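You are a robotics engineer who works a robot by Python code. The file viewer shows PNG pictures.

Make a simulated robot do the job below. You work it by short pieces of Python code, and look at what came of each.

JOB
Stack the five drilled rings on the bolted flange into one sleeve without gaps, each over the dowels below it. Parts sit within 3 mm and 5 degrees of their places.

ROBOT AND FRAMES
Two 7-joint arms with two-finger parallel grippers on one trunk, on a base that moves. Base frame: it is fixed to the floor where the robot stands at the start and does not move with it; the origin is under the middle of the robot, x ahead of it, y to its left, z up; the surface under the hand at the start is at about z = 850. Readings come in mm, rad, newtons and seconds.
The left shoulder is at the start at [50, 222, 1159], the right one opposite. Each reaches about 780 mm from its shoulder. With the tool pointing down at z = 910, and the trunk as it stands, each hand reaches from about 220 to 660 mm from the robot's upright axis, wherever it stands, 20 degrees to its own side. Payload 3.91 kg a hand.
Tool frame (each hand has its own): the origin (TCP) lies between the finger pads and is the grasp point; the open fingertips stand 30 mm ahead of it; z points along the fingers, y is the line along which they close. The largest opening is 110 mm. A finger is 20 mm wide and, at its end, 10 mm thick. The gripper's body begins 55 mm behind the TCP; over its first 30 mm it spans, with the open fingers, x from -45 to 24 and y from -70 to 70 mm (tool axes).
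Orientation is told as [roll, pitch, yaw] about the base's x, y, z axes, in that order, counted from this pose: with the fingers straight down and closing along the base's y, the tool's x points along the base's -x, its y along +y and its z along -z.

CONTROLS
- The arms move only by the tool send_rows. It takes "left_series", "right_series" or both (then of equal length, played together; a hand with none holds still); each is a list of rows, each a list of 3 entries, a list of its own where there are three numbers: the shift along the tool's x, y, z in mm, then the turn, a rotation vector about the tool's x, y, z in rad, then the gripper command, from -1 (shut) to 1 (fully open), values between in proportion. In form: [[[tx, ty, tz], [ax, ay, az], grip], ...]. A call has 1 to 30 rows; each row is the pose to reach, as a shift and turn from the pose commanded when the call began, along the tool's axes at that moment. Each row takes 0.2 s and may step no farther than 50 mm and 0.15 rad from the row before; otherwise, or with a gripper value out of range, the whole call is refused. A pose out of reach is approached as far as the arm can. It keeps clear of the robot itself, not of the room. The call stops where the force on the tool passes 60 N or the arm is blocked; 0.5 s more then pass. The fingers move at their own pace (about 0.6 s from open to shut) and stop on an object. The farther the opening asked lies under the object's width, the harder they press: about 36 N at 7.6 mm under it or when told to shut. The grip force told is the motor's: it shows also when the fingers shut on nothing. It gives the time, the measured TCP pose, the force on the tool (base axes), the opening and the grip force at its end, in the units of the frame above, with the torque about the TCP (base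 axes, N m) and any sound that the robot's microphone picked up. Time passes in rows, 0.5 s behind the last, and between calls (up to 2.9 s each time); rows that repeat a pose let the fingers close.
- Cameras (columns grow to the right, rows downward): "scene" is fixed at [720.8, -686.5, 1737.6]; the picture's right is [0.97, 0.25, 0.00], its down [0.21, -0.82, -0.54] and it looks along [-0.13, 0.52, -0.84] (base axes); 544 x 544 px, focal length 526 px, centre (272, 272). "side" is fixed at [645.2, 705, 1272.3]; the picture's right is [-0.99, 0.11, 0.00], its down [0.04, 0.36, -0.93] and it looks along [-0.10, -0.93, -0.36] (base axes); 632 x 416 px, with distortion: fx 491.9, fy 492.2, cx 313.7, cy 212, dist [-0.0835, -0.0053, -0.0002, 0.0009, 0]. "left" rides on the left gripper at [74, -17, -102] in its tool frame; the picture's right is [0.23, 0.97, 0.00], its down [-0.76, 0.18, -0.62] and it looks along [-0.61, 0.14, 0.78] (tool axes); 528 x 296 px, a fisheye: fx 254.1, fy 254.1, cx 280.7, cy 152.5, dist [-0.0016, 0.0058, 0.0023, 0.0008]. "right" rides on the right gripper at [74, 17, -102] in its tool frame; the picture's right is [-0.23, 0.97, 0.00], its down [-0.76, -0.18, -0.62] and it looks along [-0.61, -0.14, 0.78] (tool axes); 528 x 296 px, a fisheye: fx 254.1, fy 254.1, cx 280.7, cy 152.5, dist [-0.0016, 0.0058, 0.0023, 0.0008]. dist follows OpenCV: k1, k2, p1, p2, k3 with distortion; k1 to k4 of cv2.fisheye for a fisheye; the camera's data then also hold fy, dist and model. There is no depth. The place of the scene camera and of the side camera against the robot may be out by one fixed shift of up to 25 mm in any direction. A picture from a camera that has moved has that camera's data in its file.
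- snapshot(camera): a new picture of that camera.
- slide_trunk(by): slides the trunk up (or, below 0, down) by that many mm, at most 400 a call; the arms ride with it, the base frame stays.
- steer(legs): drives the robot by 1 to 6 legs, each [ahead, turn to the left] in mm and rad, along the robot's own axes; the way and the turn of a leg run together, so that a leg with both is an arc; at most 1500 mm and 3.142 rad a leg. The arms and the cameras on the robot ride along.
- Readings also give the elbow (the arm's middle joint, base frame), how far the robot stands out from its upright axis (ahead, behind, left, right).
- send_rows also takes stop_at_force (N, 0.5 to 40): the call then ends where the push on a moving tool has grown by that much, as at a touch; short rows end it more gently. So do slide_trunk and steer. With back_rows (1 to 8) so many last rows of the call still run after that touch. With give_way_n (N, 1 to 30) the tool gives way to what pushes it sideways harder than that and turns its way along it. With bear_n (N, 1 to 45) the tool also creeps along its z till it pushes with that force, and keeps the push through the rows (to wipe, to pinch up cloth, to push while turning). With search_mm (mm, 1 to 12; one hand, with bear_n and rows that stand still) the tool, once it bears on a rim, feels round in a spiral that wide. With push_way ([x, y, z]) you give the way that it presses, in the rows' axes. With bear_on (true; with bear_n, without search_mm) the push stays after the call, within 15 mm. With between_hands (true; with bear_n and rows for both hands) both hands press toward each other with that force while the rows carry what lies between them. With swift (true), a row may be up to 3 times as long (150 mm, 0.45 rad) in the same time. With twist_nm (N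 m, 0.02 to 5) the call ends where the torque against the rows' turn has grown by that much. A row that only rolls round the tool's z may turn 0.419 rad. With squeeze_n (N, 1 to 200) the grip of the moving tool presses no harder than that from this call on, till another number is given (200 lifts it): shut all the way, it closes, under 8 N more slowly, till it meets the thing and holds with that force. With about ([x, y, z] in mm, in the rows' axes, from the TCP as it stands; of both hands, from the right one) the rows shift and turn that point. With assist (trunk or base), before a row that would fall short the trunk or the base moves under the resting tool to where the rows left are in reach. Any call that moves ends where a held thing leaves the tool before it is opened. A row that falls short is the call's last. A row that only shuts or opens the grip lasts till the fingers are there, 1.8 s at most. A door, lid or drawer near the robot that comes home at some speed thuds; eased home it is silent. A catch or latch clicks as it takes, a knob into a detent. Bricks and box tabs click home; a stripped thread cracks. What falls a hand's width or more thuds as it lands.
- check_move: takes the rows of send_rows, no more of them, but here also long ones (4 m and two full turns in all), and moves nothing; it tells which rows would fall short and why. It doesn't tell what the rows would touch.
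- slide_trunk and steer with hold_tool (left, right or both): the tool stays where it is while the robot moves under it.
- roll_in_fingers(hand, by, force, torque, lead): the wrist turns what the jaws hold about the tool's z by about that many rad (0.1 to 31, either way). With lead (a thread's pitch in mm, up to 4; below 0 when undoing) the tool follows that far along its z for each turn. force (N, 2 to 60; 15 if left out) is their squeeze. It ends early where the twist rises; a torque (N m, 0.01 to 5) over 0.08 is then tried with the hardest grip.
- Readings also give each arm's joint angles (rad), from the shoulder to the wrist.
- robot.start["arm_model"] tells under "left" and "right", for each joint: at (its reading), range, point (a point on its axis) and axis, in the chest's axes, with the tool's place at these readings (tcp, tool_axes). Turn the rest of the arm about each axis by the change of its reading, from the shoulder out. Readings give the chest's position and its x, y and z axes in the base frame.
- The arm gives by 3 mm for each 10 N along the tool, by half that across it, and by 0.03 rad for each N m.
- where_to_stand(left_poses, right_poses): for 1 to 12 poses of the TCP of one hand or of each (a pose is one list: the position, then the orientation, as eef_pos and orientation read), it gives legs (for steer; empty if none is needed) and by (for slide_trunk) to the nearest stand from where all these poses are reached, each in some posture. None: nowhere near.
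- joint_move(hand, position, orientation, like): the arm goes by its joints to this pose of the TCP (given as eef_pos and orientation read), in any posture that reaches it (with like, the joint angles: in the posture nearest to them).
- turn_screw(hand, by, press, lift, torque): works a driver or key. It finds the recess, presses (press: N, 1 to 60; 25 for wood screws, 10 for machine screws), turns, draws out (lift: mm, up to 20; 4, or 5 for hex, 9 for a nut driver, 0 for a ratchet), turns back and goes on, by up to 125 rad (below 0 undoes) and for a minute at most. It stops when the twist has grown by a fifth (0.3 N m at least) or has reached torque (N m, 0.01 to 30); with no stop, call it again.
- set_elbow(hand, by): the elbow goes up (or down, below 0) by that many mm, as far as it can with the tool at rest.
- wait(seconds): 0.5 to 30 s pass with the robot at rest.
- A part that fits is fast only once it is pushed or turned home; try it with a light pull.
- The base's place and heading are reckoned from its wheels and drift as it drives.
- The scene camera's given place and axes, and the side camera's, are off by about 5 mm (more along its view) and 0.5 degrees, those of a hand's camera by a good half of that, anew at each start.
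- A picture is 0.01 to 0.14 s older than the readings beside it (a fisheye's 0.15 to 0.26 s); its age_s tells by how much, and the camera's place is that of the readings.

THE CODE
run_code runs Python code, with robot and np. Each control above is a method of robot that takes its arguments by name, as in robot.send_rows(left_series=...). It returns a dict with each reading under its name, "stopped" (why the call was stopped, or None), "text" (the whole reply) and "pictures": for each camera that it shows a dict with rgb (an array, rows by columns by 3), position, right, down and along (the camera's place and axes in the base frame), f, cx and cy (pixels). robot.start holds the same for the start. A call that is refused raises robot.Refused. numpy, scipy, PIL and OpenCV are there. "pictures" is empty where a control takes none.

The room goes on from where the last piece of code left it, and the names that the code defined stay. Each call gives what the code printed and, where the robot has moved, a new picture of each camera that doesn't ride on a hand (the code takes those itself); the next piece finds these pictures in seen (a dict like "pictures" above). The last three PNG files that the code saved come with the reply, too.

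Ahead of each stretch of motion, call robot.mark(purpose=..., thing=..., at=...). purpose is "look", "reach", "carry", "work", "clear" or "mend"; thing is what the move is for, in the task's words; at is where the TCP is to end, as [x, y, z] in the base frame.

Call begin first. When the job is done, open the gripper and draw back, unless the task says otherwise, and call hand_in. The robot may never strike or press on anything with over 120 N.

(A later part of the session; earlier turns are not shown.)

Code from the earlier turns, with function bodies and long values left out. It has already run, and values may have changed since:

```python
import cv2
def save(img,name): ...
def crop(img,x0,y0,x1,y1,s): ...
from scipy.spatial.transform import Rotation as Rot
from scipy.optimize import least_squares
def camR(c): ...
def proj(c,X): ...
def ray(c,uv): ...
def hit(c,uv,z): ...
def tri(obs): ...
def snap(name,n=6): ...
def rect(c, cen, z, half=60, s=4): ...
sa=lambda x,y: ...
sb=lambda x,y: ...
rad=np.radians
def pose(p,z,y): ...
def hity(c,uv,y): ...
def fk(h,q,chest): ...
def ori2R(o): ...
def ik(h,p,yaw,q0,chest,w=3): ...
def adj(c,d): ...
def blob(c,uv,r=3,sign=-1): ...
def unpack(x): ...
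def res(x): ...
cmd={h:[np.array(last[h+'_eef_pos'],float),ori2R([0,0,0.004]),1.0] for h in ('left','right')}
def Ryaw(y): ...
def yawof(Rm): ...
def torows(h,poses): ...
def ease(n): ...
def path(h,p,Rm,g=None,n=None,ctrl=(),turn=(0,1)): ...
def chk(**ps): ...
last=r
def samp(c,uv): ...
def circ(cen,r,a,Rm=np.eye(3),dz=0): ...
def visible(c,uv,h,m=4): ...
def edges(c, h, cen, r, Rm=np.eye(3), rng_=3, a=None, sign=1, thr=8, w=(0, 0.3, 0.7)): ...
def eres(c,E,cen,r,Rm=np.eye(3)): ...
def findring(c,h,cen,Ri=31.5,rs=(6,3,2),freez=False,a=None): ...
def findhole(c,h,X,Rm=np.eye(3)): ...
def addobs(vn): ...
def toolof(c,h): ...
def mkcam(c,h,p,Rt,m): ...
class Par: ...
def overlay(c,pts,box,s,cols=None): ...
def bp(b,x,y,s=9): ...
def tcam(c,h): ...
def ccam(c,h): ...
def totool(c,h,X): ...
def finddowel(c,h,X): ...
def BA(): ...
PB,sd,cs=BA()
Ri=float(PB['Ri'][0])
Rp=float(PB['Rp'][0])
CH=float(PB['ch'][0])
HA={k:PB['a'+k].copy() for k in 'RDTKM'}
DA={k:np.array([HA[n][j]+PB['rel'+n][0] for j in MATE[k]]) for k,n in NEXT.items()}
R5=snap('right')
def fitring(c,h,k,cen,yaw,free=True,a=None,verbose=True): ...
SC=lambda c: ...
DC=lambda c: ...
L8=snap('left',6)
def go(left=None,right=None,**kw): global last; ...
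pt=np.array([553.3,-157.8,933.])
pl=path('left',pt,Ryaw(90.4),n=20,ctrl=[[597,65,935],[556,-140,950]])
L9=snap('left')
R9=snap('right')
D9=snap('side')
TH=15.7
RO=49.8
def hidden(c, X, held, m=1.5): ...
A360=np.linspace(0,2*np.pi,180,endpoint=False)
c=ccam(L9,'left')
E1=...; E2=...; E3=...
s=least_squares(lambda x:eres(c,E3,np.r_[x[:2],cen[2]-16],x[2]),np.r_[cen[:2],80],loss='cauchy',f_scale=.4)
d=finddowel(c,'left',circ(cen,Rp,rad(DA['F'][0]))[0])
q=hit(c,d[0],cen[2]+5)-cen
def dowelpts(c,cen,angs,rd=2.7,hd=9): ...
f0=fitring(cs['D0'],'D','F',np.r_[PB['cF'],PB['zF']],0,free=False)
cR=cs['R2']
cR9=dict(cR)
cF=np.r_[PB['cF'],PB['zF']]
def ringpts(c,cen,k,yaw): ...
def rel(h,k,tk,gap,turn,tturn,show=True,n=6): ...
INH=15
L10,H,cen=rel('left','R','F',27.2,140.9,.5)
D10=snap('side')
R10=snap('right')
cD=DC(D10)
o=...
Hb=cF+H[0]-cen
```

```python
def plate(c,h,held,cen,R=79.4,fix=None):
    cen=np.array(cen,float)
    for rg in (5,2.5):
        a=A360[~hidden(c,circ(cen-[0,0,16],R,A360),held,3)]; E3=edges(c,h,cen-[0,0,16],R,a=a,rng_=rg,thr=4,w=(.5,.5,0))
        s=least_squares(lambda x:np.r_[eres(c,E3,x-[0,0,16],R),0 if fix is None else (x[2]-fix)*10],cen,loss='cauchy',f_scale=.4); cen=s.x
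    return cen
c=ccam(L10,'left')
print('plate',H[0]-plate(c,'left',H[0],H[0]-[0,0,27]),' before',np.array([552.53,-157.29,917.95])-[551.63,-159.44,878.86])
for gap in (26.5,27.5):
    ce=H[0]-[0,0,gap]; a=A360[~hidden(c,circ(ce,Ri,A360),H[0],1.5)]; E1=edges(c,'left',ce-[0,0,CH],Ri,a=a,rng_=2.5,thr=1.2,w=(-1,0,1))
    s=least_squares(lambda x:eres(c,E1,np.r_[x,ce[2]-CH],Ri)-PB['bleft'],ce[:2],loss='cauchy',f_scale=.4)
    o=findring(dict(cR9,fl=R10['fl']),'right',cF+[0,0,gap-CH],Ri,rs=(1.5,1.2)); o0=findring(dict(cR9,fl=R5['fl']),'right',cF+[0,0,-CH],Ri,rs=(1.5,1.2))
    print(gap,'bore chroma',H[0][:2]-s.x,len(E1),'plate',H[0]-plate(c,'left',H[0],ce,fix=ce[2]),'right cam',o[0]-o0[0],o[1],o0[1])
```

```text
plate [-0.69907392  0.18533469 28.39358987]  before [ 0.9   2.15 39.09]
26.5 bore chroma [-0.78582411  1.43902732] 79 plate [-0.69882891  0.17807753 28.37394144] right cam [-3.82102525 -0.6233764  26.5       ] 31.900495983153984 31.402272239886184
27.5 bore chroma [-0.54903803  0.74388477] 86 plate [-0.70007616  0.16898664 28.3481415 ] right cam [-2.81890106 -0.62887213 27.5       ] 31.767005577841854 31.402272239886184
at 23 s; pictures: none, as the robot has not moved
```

```python
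def seat(h,dxy,depth,f=8,dyaw=0):
    p0,Rc,g=cmd[h]; n=int(np.ceil(depth/2.)); Rn=Rot.from_rotvec([0,0,rad(dyaw)]).as_matrix()@Rc
    z0=last[h+'_eef_pos'][2]
    r=go(**{h:[(p0+[dxy[0],dxy[1],-depth*(i+1)/n],Rn,g) for i in range(n)]},stop_at_force=f); print('sank',round(z0-r[h+'_eef_pos'][2],1)); return r
seat('left',(.3,-.1),14.5)
L11=snap('left'); D11=snap('side'); R11=snap('right'); cD=DC(D11)
H=fitring(ccam(L11,'left'),'left','R',cmd['left'][0]-[0,0,15],140.9,free='tilt'); print(H[0]-cmd['left'][0])
for gap in (16,18): 
    o=findring(cD,'D',np.r_[PB['cF'],PB['zF']+gap-CH],Ri,rs=(4,2.5,1.5),a=A360[np.sin(A360)<.2]); print(gap,(o[0]-f0[0]).round(2),o[1])
save(crop(L11['rgb'],165,0,395,200,5),'a.png'); save(np.hstack([crop(R11['rgb'],60,35,160,135,8),crop(D11['rgb'],270,190,345,270,10)]),'b.png')
```

```text
left cmd [ 553.  -160.5  919. ] 90.99 | pos [553.0, -160.5, 919.0] [ 0.   -0.11 90.99] F [-0.5, 0.9, -5.3] M [0.02, 0.04, -0.01] w 99.4 36.0 q [1.532, -0.262, -1.698, 1.4, -1.588, 1.45, 0.106]
stopped: stopped in row 4 (left hand): the force on the tool changed by as much as was asked; the commanded pose now lies on the row's line, as far along as the tool got t 24.3 chest [226.6, 0.0, 1157.8] {"left joints allow a turn about the tool's z of": [2.967, -2.967], 'stopped in row 4 (left hand)': "the force on the tool changed by as much as was asked; the commanded pose now lies on the row's line, as far along as the tool got"}
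sank 1.6
R centre [ 552.12 -159.93  903.74] turn 140.91 tilt [ 0.07 -0.32] n 73 rms 0.28 holes [(41.04, -132.67), (40.72, 127.02)]
[ -0.87707985   0.56526077 -15.26458784]
16 [ -2.17 -23.28  15.21] 32.47748373060481
18 [ -1.71 -18.52  17.21] 32.306478009977695
at 24 s; pictures: scene, side, a.png, b.png
```

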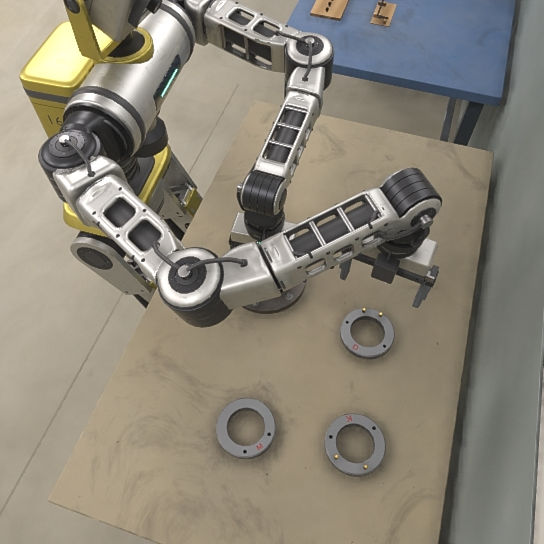

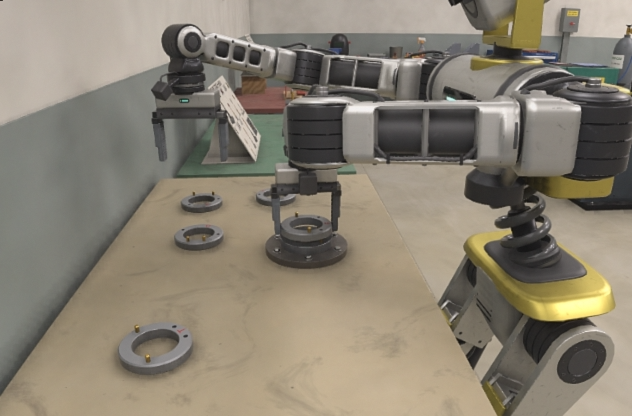

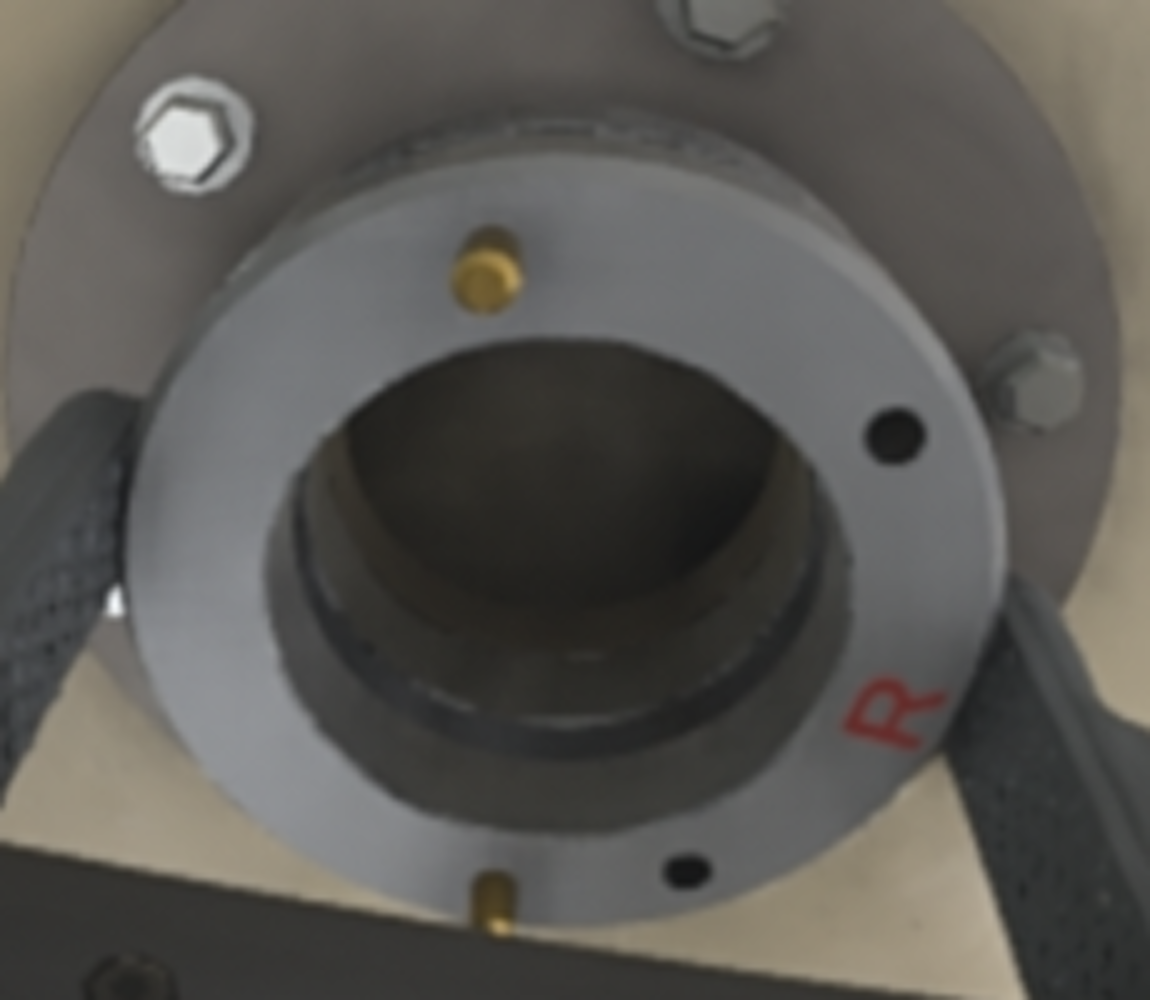

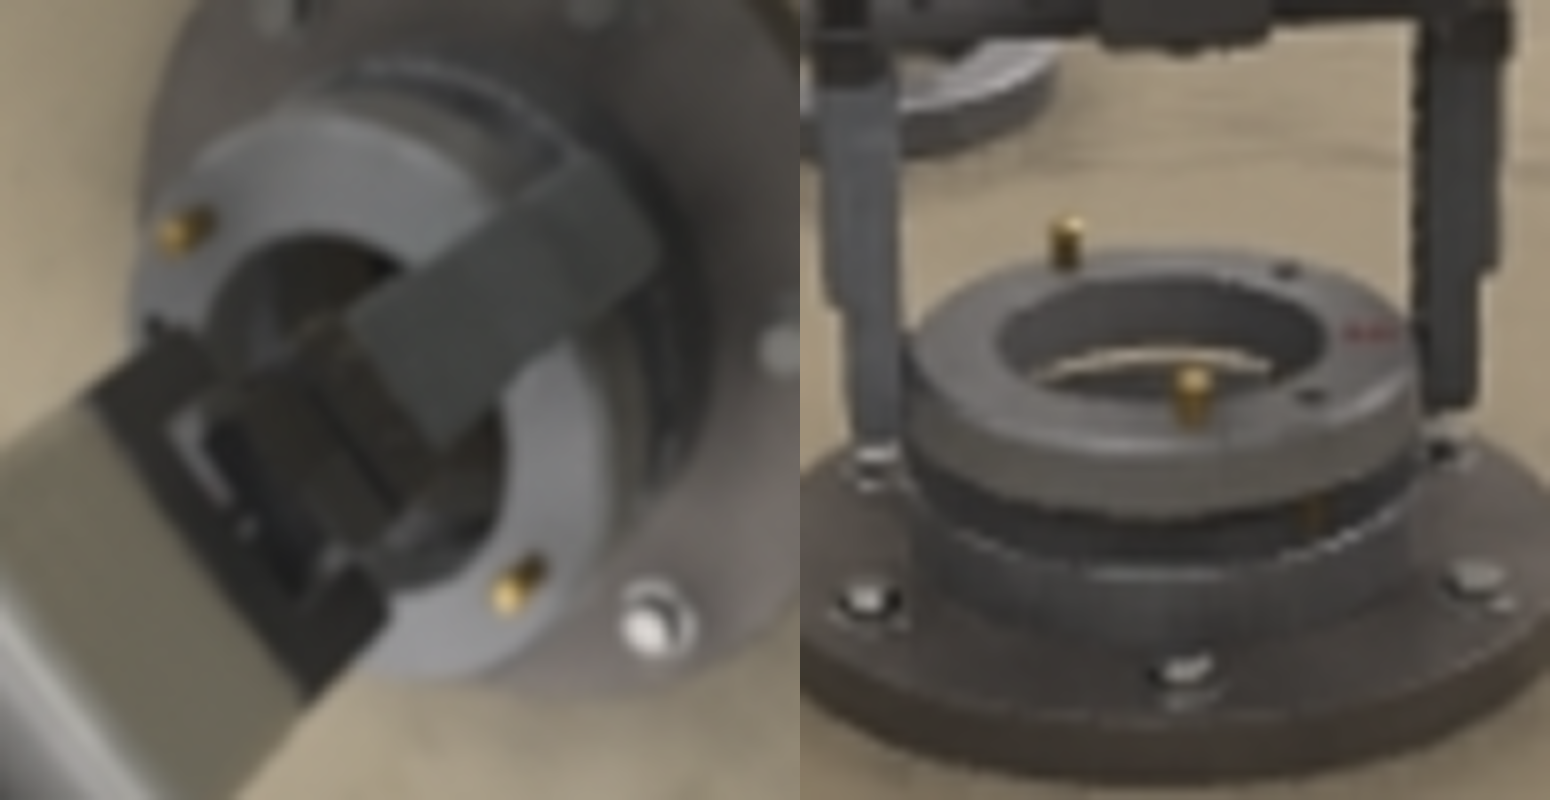

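```python
cmd['left']=[np.array([552.4,-159.8,919.7]),Ryaw(90.9),-1.]
L11=snap('left',20); c=ccam(L11,'left'); H=fitring(c,'left','R',cmd['left'][0]-[0,0,15],140.9,free='tilt')
print('plate',H[0]-plate(c,'left',H[0],H[0]-[0,0,25.5]))
for gap in (24.5,25.5,26.5):
    ce=H[0]-[0,0,gap]; a=A360[~hidden(c,circ(ce,Ri,A360),H[0],1.2)]; E1=edges(c,'left',ce-[0,0,CH],Ri,a=a,rng_=2.5,thr=1.2,w=(-1,0,1))
    s=least_squares(lambda x:eres(c,E1,np.r_[x,ce[2]-CH],Ri),ce[:2],loss='cauchy',f_scale=.4)
    o=findring(cD,'D',cF+[0,0,gap-CH],Ri,rs=(2.5,1.5),a=A360[np.sin(A360)<.2]); o0=findring(cs['D0'],'D',cF+[0,0,-CH],Ri,rs=(2.5,1.5),a=A360[np.sin(A360)<.2])
    print(gap,'bore chroma',(H[0][:2]-s.x).round(2),len(E1),'side',(o[0]-o0[0]).round(2))
    # right camera: the held ring's two dowels against the flange's two dowels
    cr=dict(cR9,fl=R11['fl']); c5=dict(cR9,fl=R5['fl'])
    dh=[hit(cr,finddowel(cr,'right',X)[0],X[2]+5)-X for X in circ(cF+[0,0,gap],Rp,rad(DA['R']+140.9))]
    df=[hit(c5,finddowel(c5,'right',X)[0],X[2]+5)-X for X in circ(cF,Rp,rad(DA['F']+.5))]
    print('   right cam dowels',np.round(dh,2)[:,:2].tolist(),np.round(df,2)[:,:2].tolist(),(findring(c5,'right',cF-[0,0,CH],Ri,rs=(2,1.5))[0]-cF).round(2))
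g=lambda im:np.clip(255*(im/160.)**.8,0,255).astype(np.uint8)
save(overlay(dict(L11,rgb=g(L11['fl'])),[proj(c,circ(H[0]-[0,0,25.5],Ri,A360[::3],dz=-CH)),proj(c,circ(H[0],Ri,A360[::3],dz=-TH+CH))],(165,0,395,200),6),'a.png')
c9=mkcam(L9,'left',np.array([553.3,-157.8,933.]),Ryaw(90.4),PB['left']); c9['rgb']=g(c9['fl'])
X=circ([551.3,-159.2,879.1],Rp,rad(127.1))[0]; im1=rect(c9,X,X[2],12,25); cv2.circle(im1,(300,300),75,(0,255,0),1)
c['rgb']=g(c['fl']); ims=[im1]
for X in [circ(H[0],Rp,rad(HA['R'][0]+H[1]))[0],circ(H[0],Rp,rad(DA['R'][0]+H[1]))[0],circ(H[0],Rp,rad(HA['R'][1]+H[1]))[0]]:
    im=rect(c,X,X[2],12,25); cv2.circle(im,(300,300),75,(0,255,0),1); ims.append(im)
save(np.vstack([np.hstack(ims[:2]),np.hstack(ims[2:])]),'b.png')
```

```text
R centre [ 551.5  -159.24  904.38] turn 140.79 tilt [ 0.05 -0.36] n 77 rms 0.31 holes [(41.04, -132.79), (40.68, 126.94)]
plate [-0.55050234 -0.28415864 24.85300761]
24.5 bore chroma [-0.46 -0.15] 75 side [-0.17 -3.68 24.5 ]
   right cam dowels [[-2.08, -0.79], [-3.0, -0.97]] [[-1.24, -0.19], [-0.59, 0.17]] [-0.48  0.03 -0.79]
25.5 bore chroma [-0.17 -0.96] 77 side [ 0.07 -1.3  25.5 ]
   right cam dowels [[-1.14, -0.64], [-2.0, -1.14]] [[-1.24, -0.19], [-0.59, 0.17]] [-0.48  0.03 -0.79]
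26.5 bore chroma [ 0.12 -1.78] 72 side [ 0.3   1.08 26.5 ]
   right cam dowels [[-0.21, -0.48], [-0.99, -1.31]] [[-1.24, -0.19], [-0.59, 0.17]] [-0.48  0.03 -0.79]
at 24 s; pictures: a.png, b.png
```

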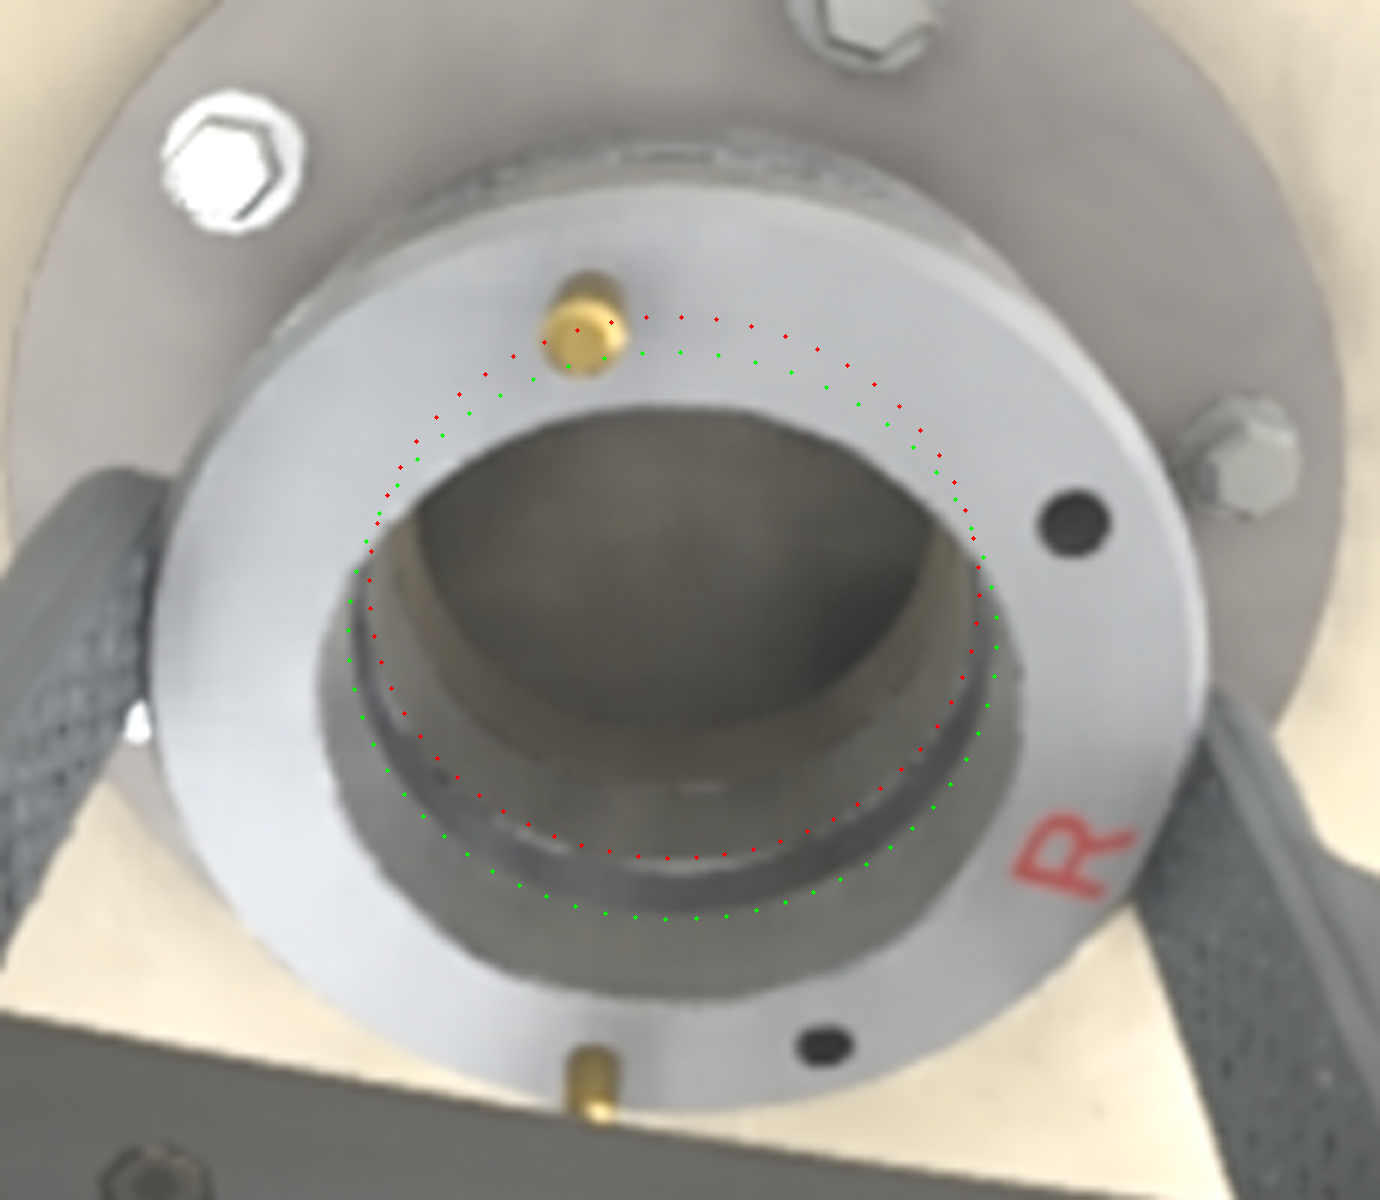

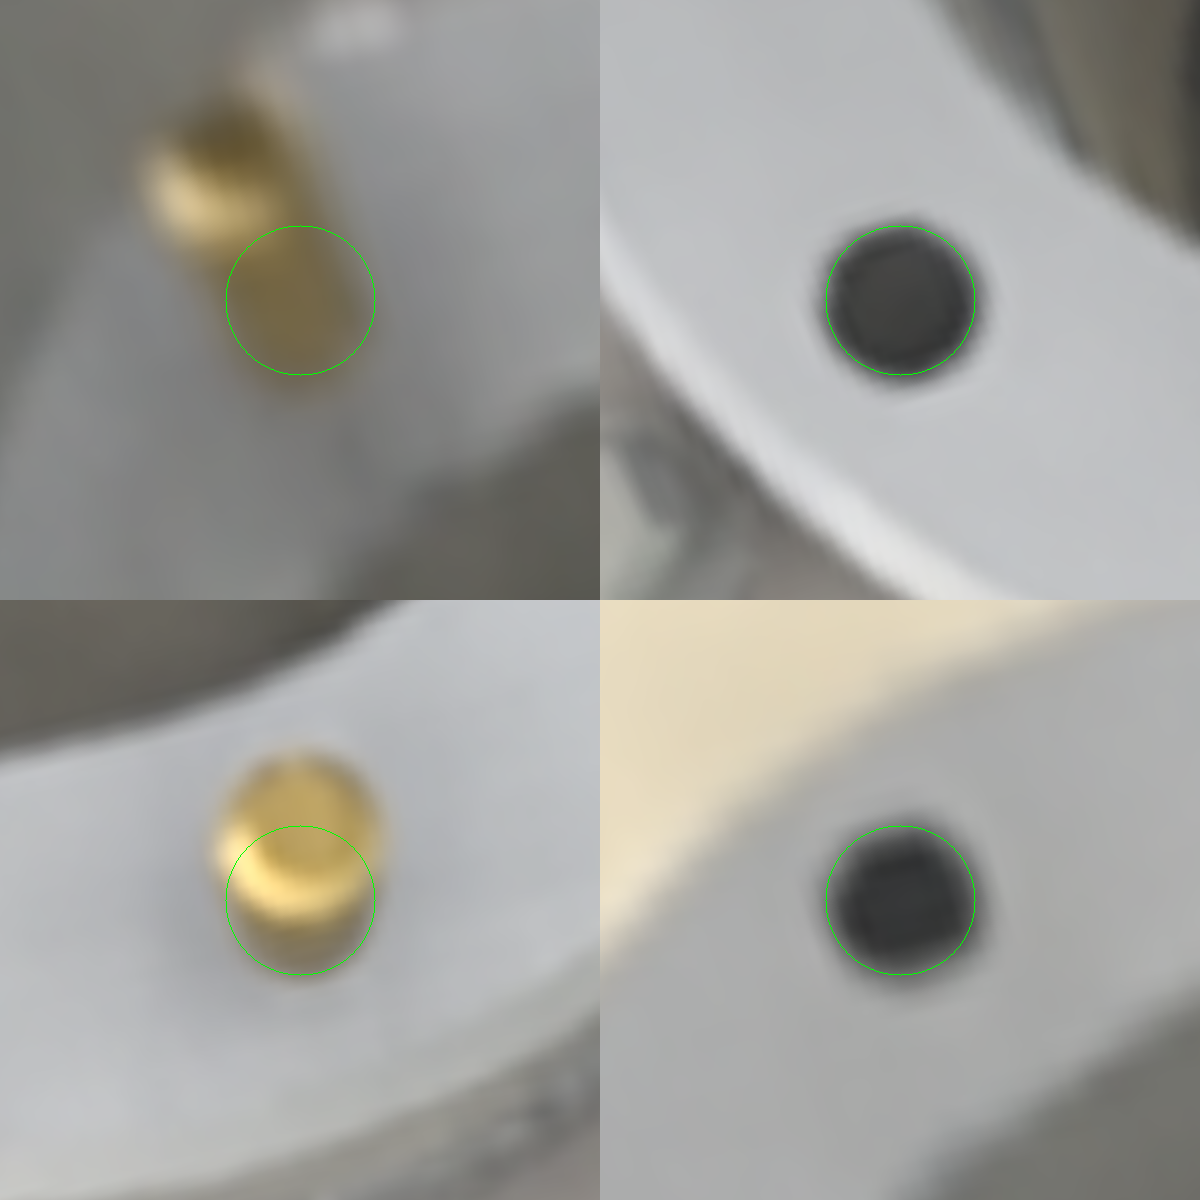

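```python
def press(h,dxy=(0,0),f=12,s=2,dyaw=0,n=4):
    p0,Rc,g=cmd[h]; z0=last[h+'_eef_pos'][2]; Rn=Rot.from_rotvec([0,0,rad(dyaw)]).as_matrix()@Rc
    rows=[(p0+[dxy[0],dxy[1],0],Rn,g)]*n
    try: r=go(**{h:rows},bear_n=f,search_mm=s)
    except robot.Refused as e:
        print('refused',e); go(**{h:rows[:1]}); r=go(**{h:rows},bear_n=f,search_mm=s)
    dz=z0-r[h+'_eef_pos'][2]; cmd[h]=[rows[0][0]-[0,0,dz],Rn,g]; print('sank',round(dz,1)); print(r['text'].split('chest axes')[1]); return r
robot.mark(purpose='work',thing='drilled ring R',at=[553,-159,910])
press('left',(.3,.6))
L12=snap('left'); D12=snap('side'); R12=snap('right'); cD=DC(D12); c=ccam(L12,'left')
H=fitring(c,'left','R',cmd['left'][0]-[0,0,15],140.9,free='tilt'); print(H[0]-cmd['left'][0])
print('plate',H[0]-plate(c,'left',H[0],H[0]-[0,0,25.5-(919.7-cmd['left'][0][2])]))
save(crop(L12['rgb'],165,0,395,200,5),'a.png'); save(np.hstack([crop(R12['rgb'],60,35,160,135,8),crop(D12['rgb'],270,190,345,270,10)]),'b.png')
```

```text
left cmd [ 552.4 -159.   909.8] 90.64 | pos [552.4, -159.0, 909.8] [-0.11  0.   90.64] F [0.4, -0.3, -5.8] M [0.0, 0.01, 0.01] w 99.4 35.7 q [1.517, -0.262, -1.716, 1.398, -1.602, 1.433, 0.101]
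stopped: stopped in row 4 (left hand): it sank and bears again, or is held from two sides; the commanded pose is now the measured one t 26.8 chest [226.6, 0.0, 1157.7] {'left_mean force': [-0.66, 1.53, 1.55], 'right_mean force': [0.04, -0.04, 0.11], "left joints allow a turn about the tool's z of": [2.967, -2.967], 'the left tool went since the first touch': [0.2, 0.5, -8.9], 'stopped in row 4 (left hand)': 'it sank and bears again, or is held from two sides; the commanded pose is now the measured one'}
sank 9.2
: [[1.0, 0.0042, -0.0002], [-0.0042, 1.0, 0.0001], [0.0002, -0.0001, 1.0]]
stopped in row 4 (left hand): it sank and bears again, or is held from two sides; the commanded pose is now the measured one
R centre [ 551.94 -158.88  895.64] turn 140.78 tilt [-0.02 -0.35] n 75 rms 0.32 holes [(41.01, -132.88), (40.68, 127.02)]
[ -0.75537944   0.31790432 -14.863641  ]
plate [ 0.02822625  0.08663677 16.0094273 ]
at 27 s; pictures: scene, side, a.png, b.png
```

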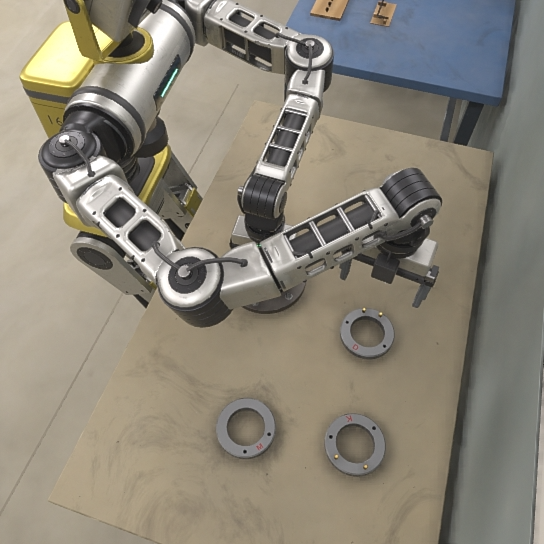

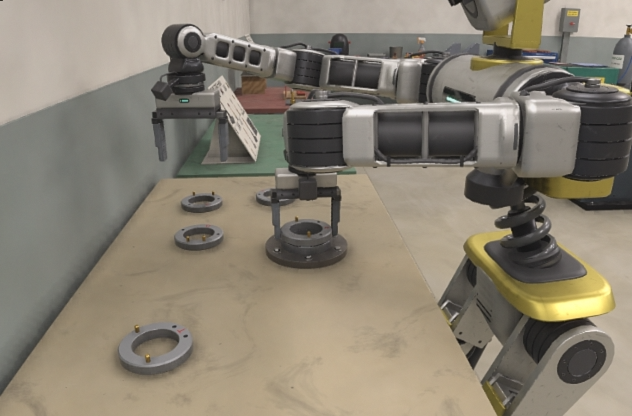

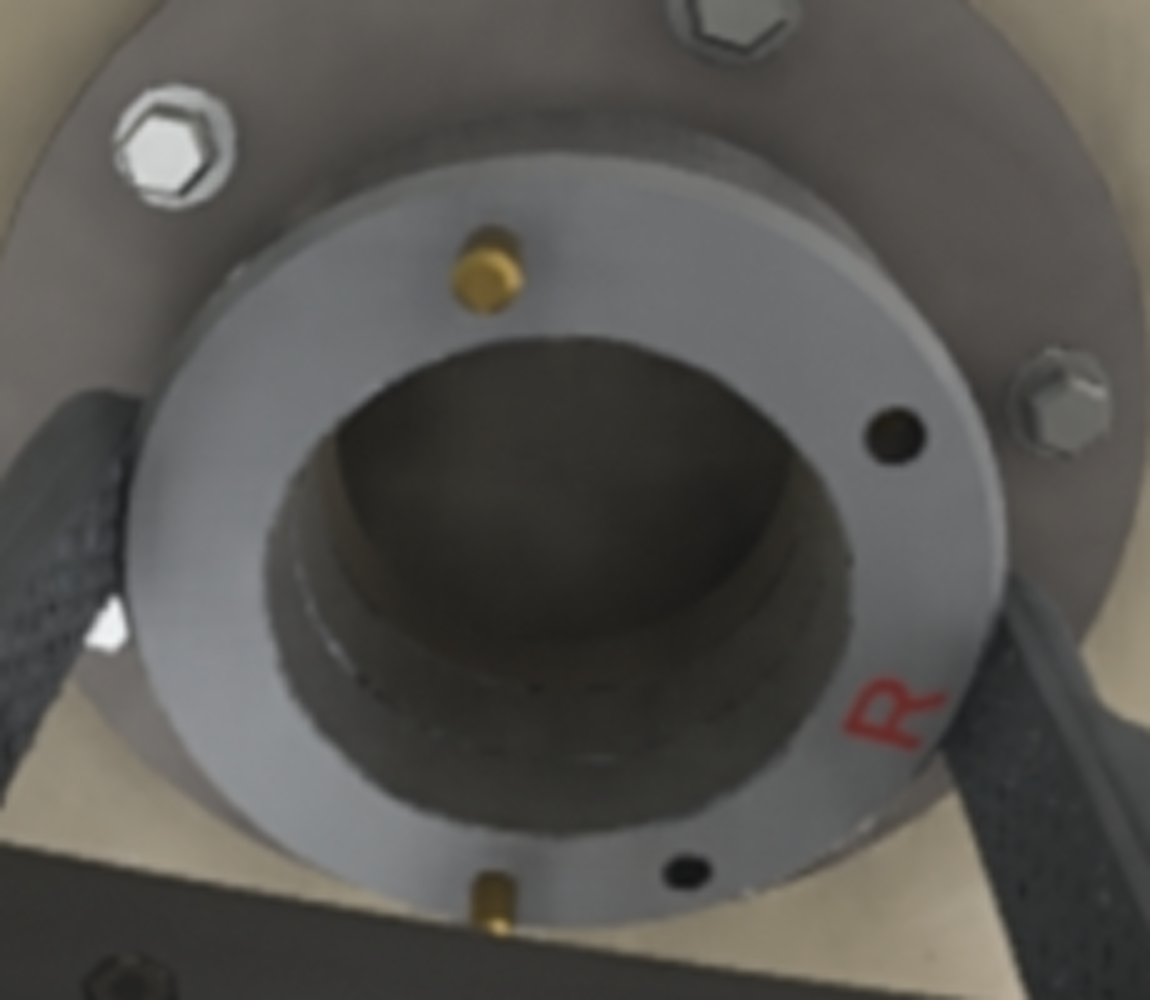

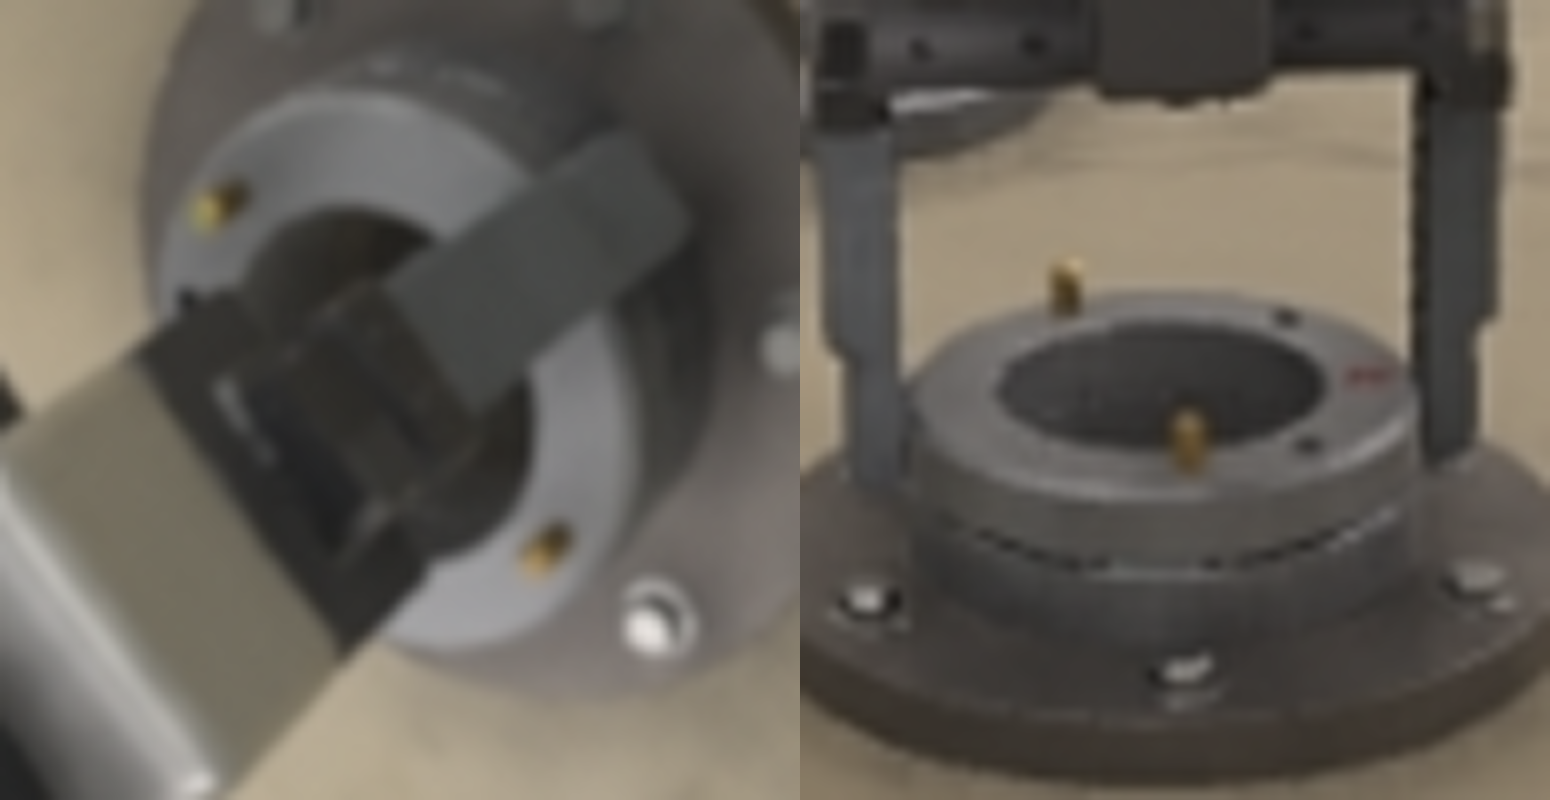

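```python
TH=16.; TURN={'F':0.4,'R':140.8}
def release(h,up=38):
    p0,Rc,g=cmd[h]
    return [(p0,Rc,1.)]+[(p0+[0,0,up*s],Rc,1.) for s in (.2,.55,1)]
robot.mark(purpose='clear',thing='drilled ring R',at=(cmd['left'][0]+[0,0,38]).round().tolist())
go(left=release('left'))
L13=snap('left'); o=fitring(ccam(L13,'left'),'left','R',cmd['left'][0]-[0,0,54.5],140.8)
robot.mark(purpose='reach',thing='drilled ring D',at=[766,-228,882])
pl=path('left',[789,138,945],Ryaw(127),n=13,ctrl=[[600,-100,985],[770,115,985]]); pr=path('right',[765.6,-228.3,930],Ryaw(-106),n=13)
r=chk(left=pl,right=pr); assert 'fall short' not in r['text']
go(left=pl,right=pr)
L14=snap('left'); R14=snap('right')
oT=fitring(ccam(L14,'left'),'left','T',[789,138,865],0); oD=fitring(ccam(R14,'right'),'right','D',[766,-228.3,866],0)
save(np.vstack([overlay(L14,[oT[2][:,1:3],oT[3]],(0,0,528,296),2),overlay(R14,[oD[2][:,1:3],oD[3]],(0,0,528,296),2)]),'a.png'); save(crop(L13['rgb'],165,0,395,200,4),'b.png')
```

```text
left cmd [ 552.7 -159.2  948.5] 90.9 | pos [553.6, -160.3, 947.1] [-0.11  0.   90.64] F [0.0, -0.8, 0.0] M [0.01, 0.0, 0.01] w 110.0 0.0 q [1.58, -0.257, -1.649, 1.412, -1.55, 1.492, 0.105]
stopped: None t 28.2 chest [226.4, 0.1, 1157.9] {"left joints allow a turn about the tool's z of": [2.967, -2.967]}
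R centre [ 551.59 -157.63  897.25] turn 140.72 tilt [-0.07  0.01] n 88 rms 0.24 holes [(41.0, -133.03), (40.93, 126.82)]
every row is in reach
left cmd [789. 138. 945.] 127.0 | pos [790.6, 137.6, 945.1] [  0.06   0.17 126.45] F [-0.3, 0.3, -0.2] M [-0.02, 0.01, 0.0] w 110.0 0.0 q [1.562, 0.365, -1.642, 1.084, -1.541, 1.499, -0.218]
right cmd [ 765.6 -228.3  930. ] -106.0 | pos [765.7, -228.8, 928.4] [  -0.17   -0.17 -105.83] F [0.0, -0.6, -0.2] M [-0.02, 0.0, 0.02] w 110.1 0.1 q [1.398, 0.649, -1.415, 1.3, 1.426, -1.587, 2.491]
stopped: None t 31.2 chest [226.5, 0.1, 1157.8] {"left joints allow a turn about the tool's z of": [2.793, -3.142], "right joints allow a turn about the tool's z of": [0.524, -5.411]}
T centre [787.01 139.72 865.58] turn 0.94 tilt [0.07 0.02] n 90 rms 0.14 holes [(40.55, -164.48), (40.9, -119.54)]
D centre [ 767.28 -228.1   865.74] turn -0.28 tilt [0.03 0.16] n 90 rms 0.18 holes [(40.78, 167.23), (40.83, -32.43)]
at 31 s; pictures: scene, side, a.png, b.png
```

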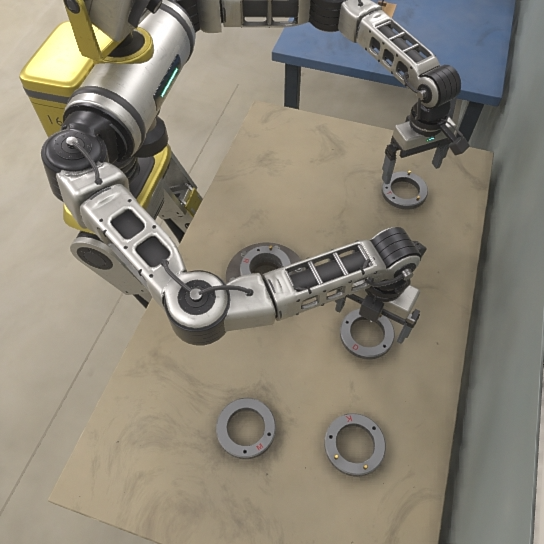

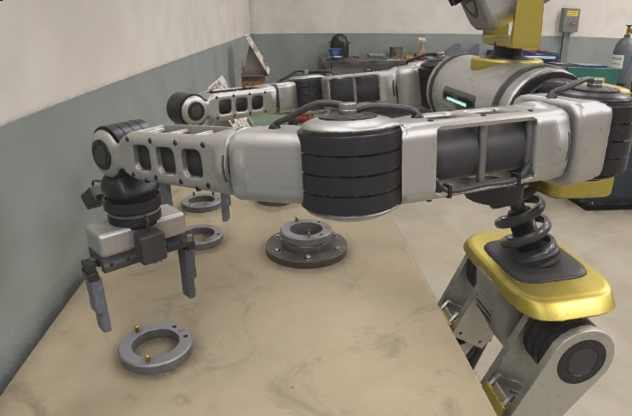

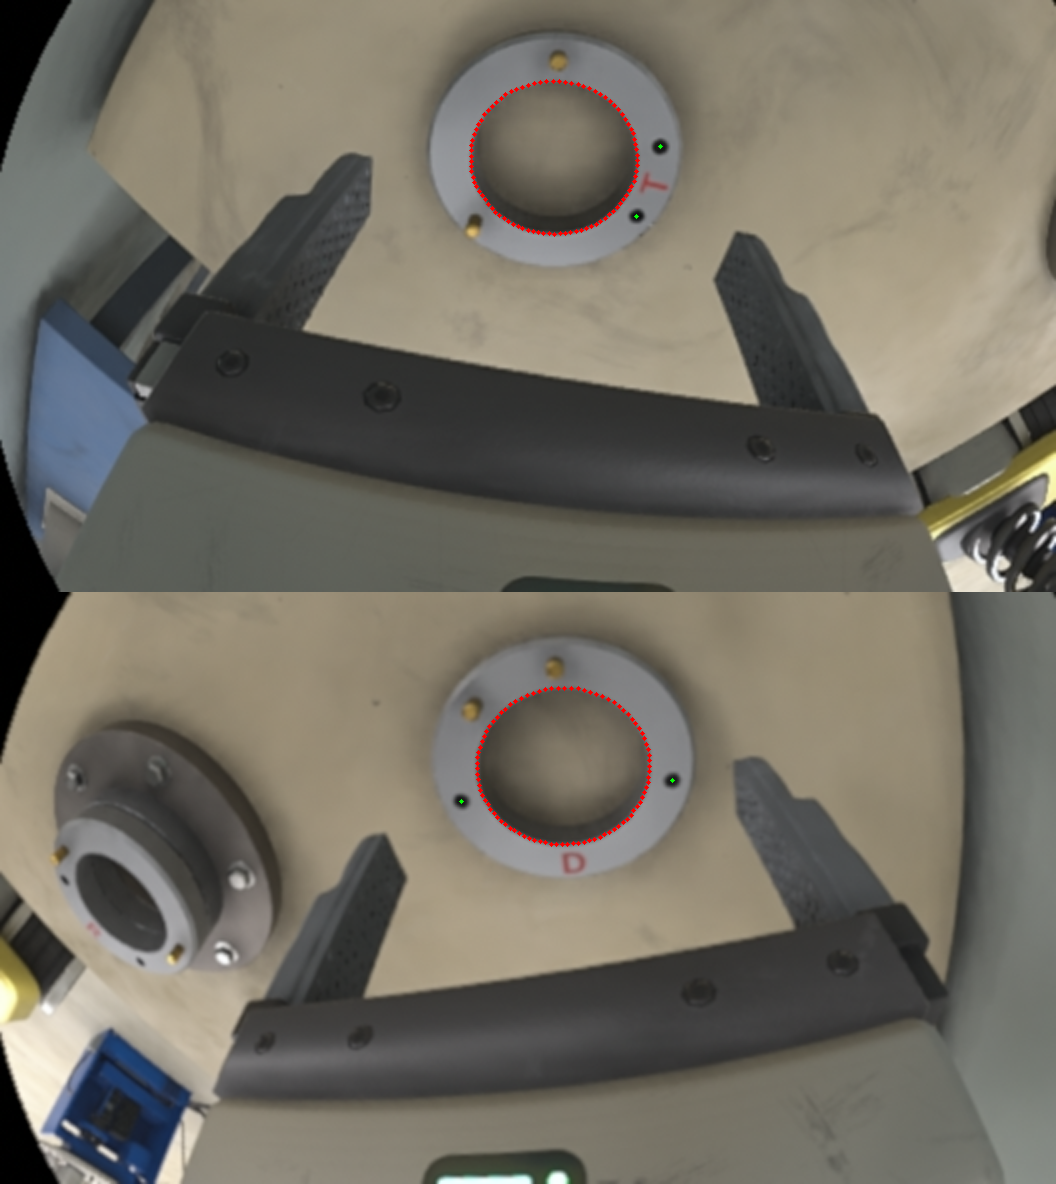

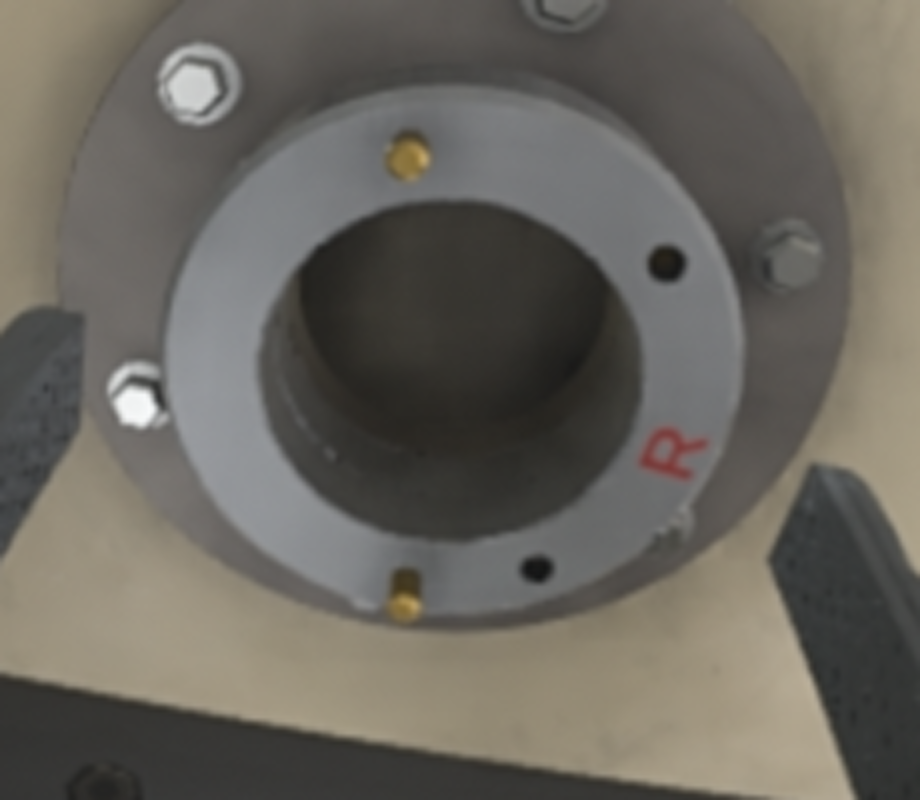

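```python
def grasp(h,k,o):
    Rg=cmd[h][1]; pg=o[0]+[0,0,16.3]
    go(**{h:path(h,pg,Rg,n=4,ctrl=[[pg[0],pg[1],cmd[h][0][2]-15]])})
    X=snap(h); o=fitring(ccam(X,h),h,k,o[0],o[1]); d=o[0]+[0,0,15.4]-cmd[h][0]; print('left to go',d.round(2))
    assert np.abs(d).max()<5
    pg=cmd[h][0]+d; rows=[(pg,Rg,1.),(pg,Rg,.95)] if np.abs(d).max()>1.0 else []
    if not rows: pg=cmd[h][0]
    go(**{h:rows+[(pg,Rg,-1.)]})
    X2=snap(h); o=fitring(ccam(X2,h),h,k,pg-[0,0,15.5],o[1],free='tilt'); print('in hand',(o[0]-pg).round(2))
    c=ccam(X2,h); save(overlay(X2,[o[2][::3,1:3],o[3]]+([dowelpts(c,o[0],DA[k]+o[1],3,8)] if k in DA else []),(165,0,400,200),6),'a.png')
    return X,X2,o
R15,R16,oD=grasp('right','D',oD)
```

```text
right cmd [ 767.3 -228.1  882. ] -106.0 | pos [768.5, -228.9, 882.3] [  -0.17   -0.17 -105.71] F [0.2, -0.1, 0.1] M [-0.01, 0.0, 0.0] w 110.1 0.0 q [1.314, 0.628, -1.429, 1.255, 1.377, -1.501, 2.47]
stopped: None t 32.4 chest [226.5, 0.1, 1157.8] {"right joints allow a turn about the tool's z of": [0.524, -5.411]}
D centre [ 767.13 -227.81  862.32] turn -0.12 tilt [0.06 0.12] n 82 rms 0.23 holes [(40.67, 166.92), (40.96, -32.18)]
left to go [-0.14  0.3  -4.31]
right cmd [ 767.1 -227.8  877.7] -106.0 | pos [768.2, -228.7, 879.9] [   0.      0.   -105.88] F [2.4, -1.7, 6.2] M [-0.03, 0.13, 0.04] w 99.5 36.1 q [1.309, 0.628, -1.428, 1.255, 1.374, -1.494, 2.471]
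stopped: None t 33.7 chest [226.3, 0.1, 1157.8] {'left_mean force': [-0.29, 0.08, 0.1], 'right_mean force': [2.65, -1.34, 5.48], "right joints allow a turn about the tool's z of": [0.524, -5.411]}
D centre [ 767.23 -227.53  864.36] turn -0.11 tilt [0.24 0.59] n 81 rms 0.24 holes [None, (40.79, -32.03)]
in hand [  0.09   0.28 -13.37]
at 34 s; pictures: scene, side, a.png
```

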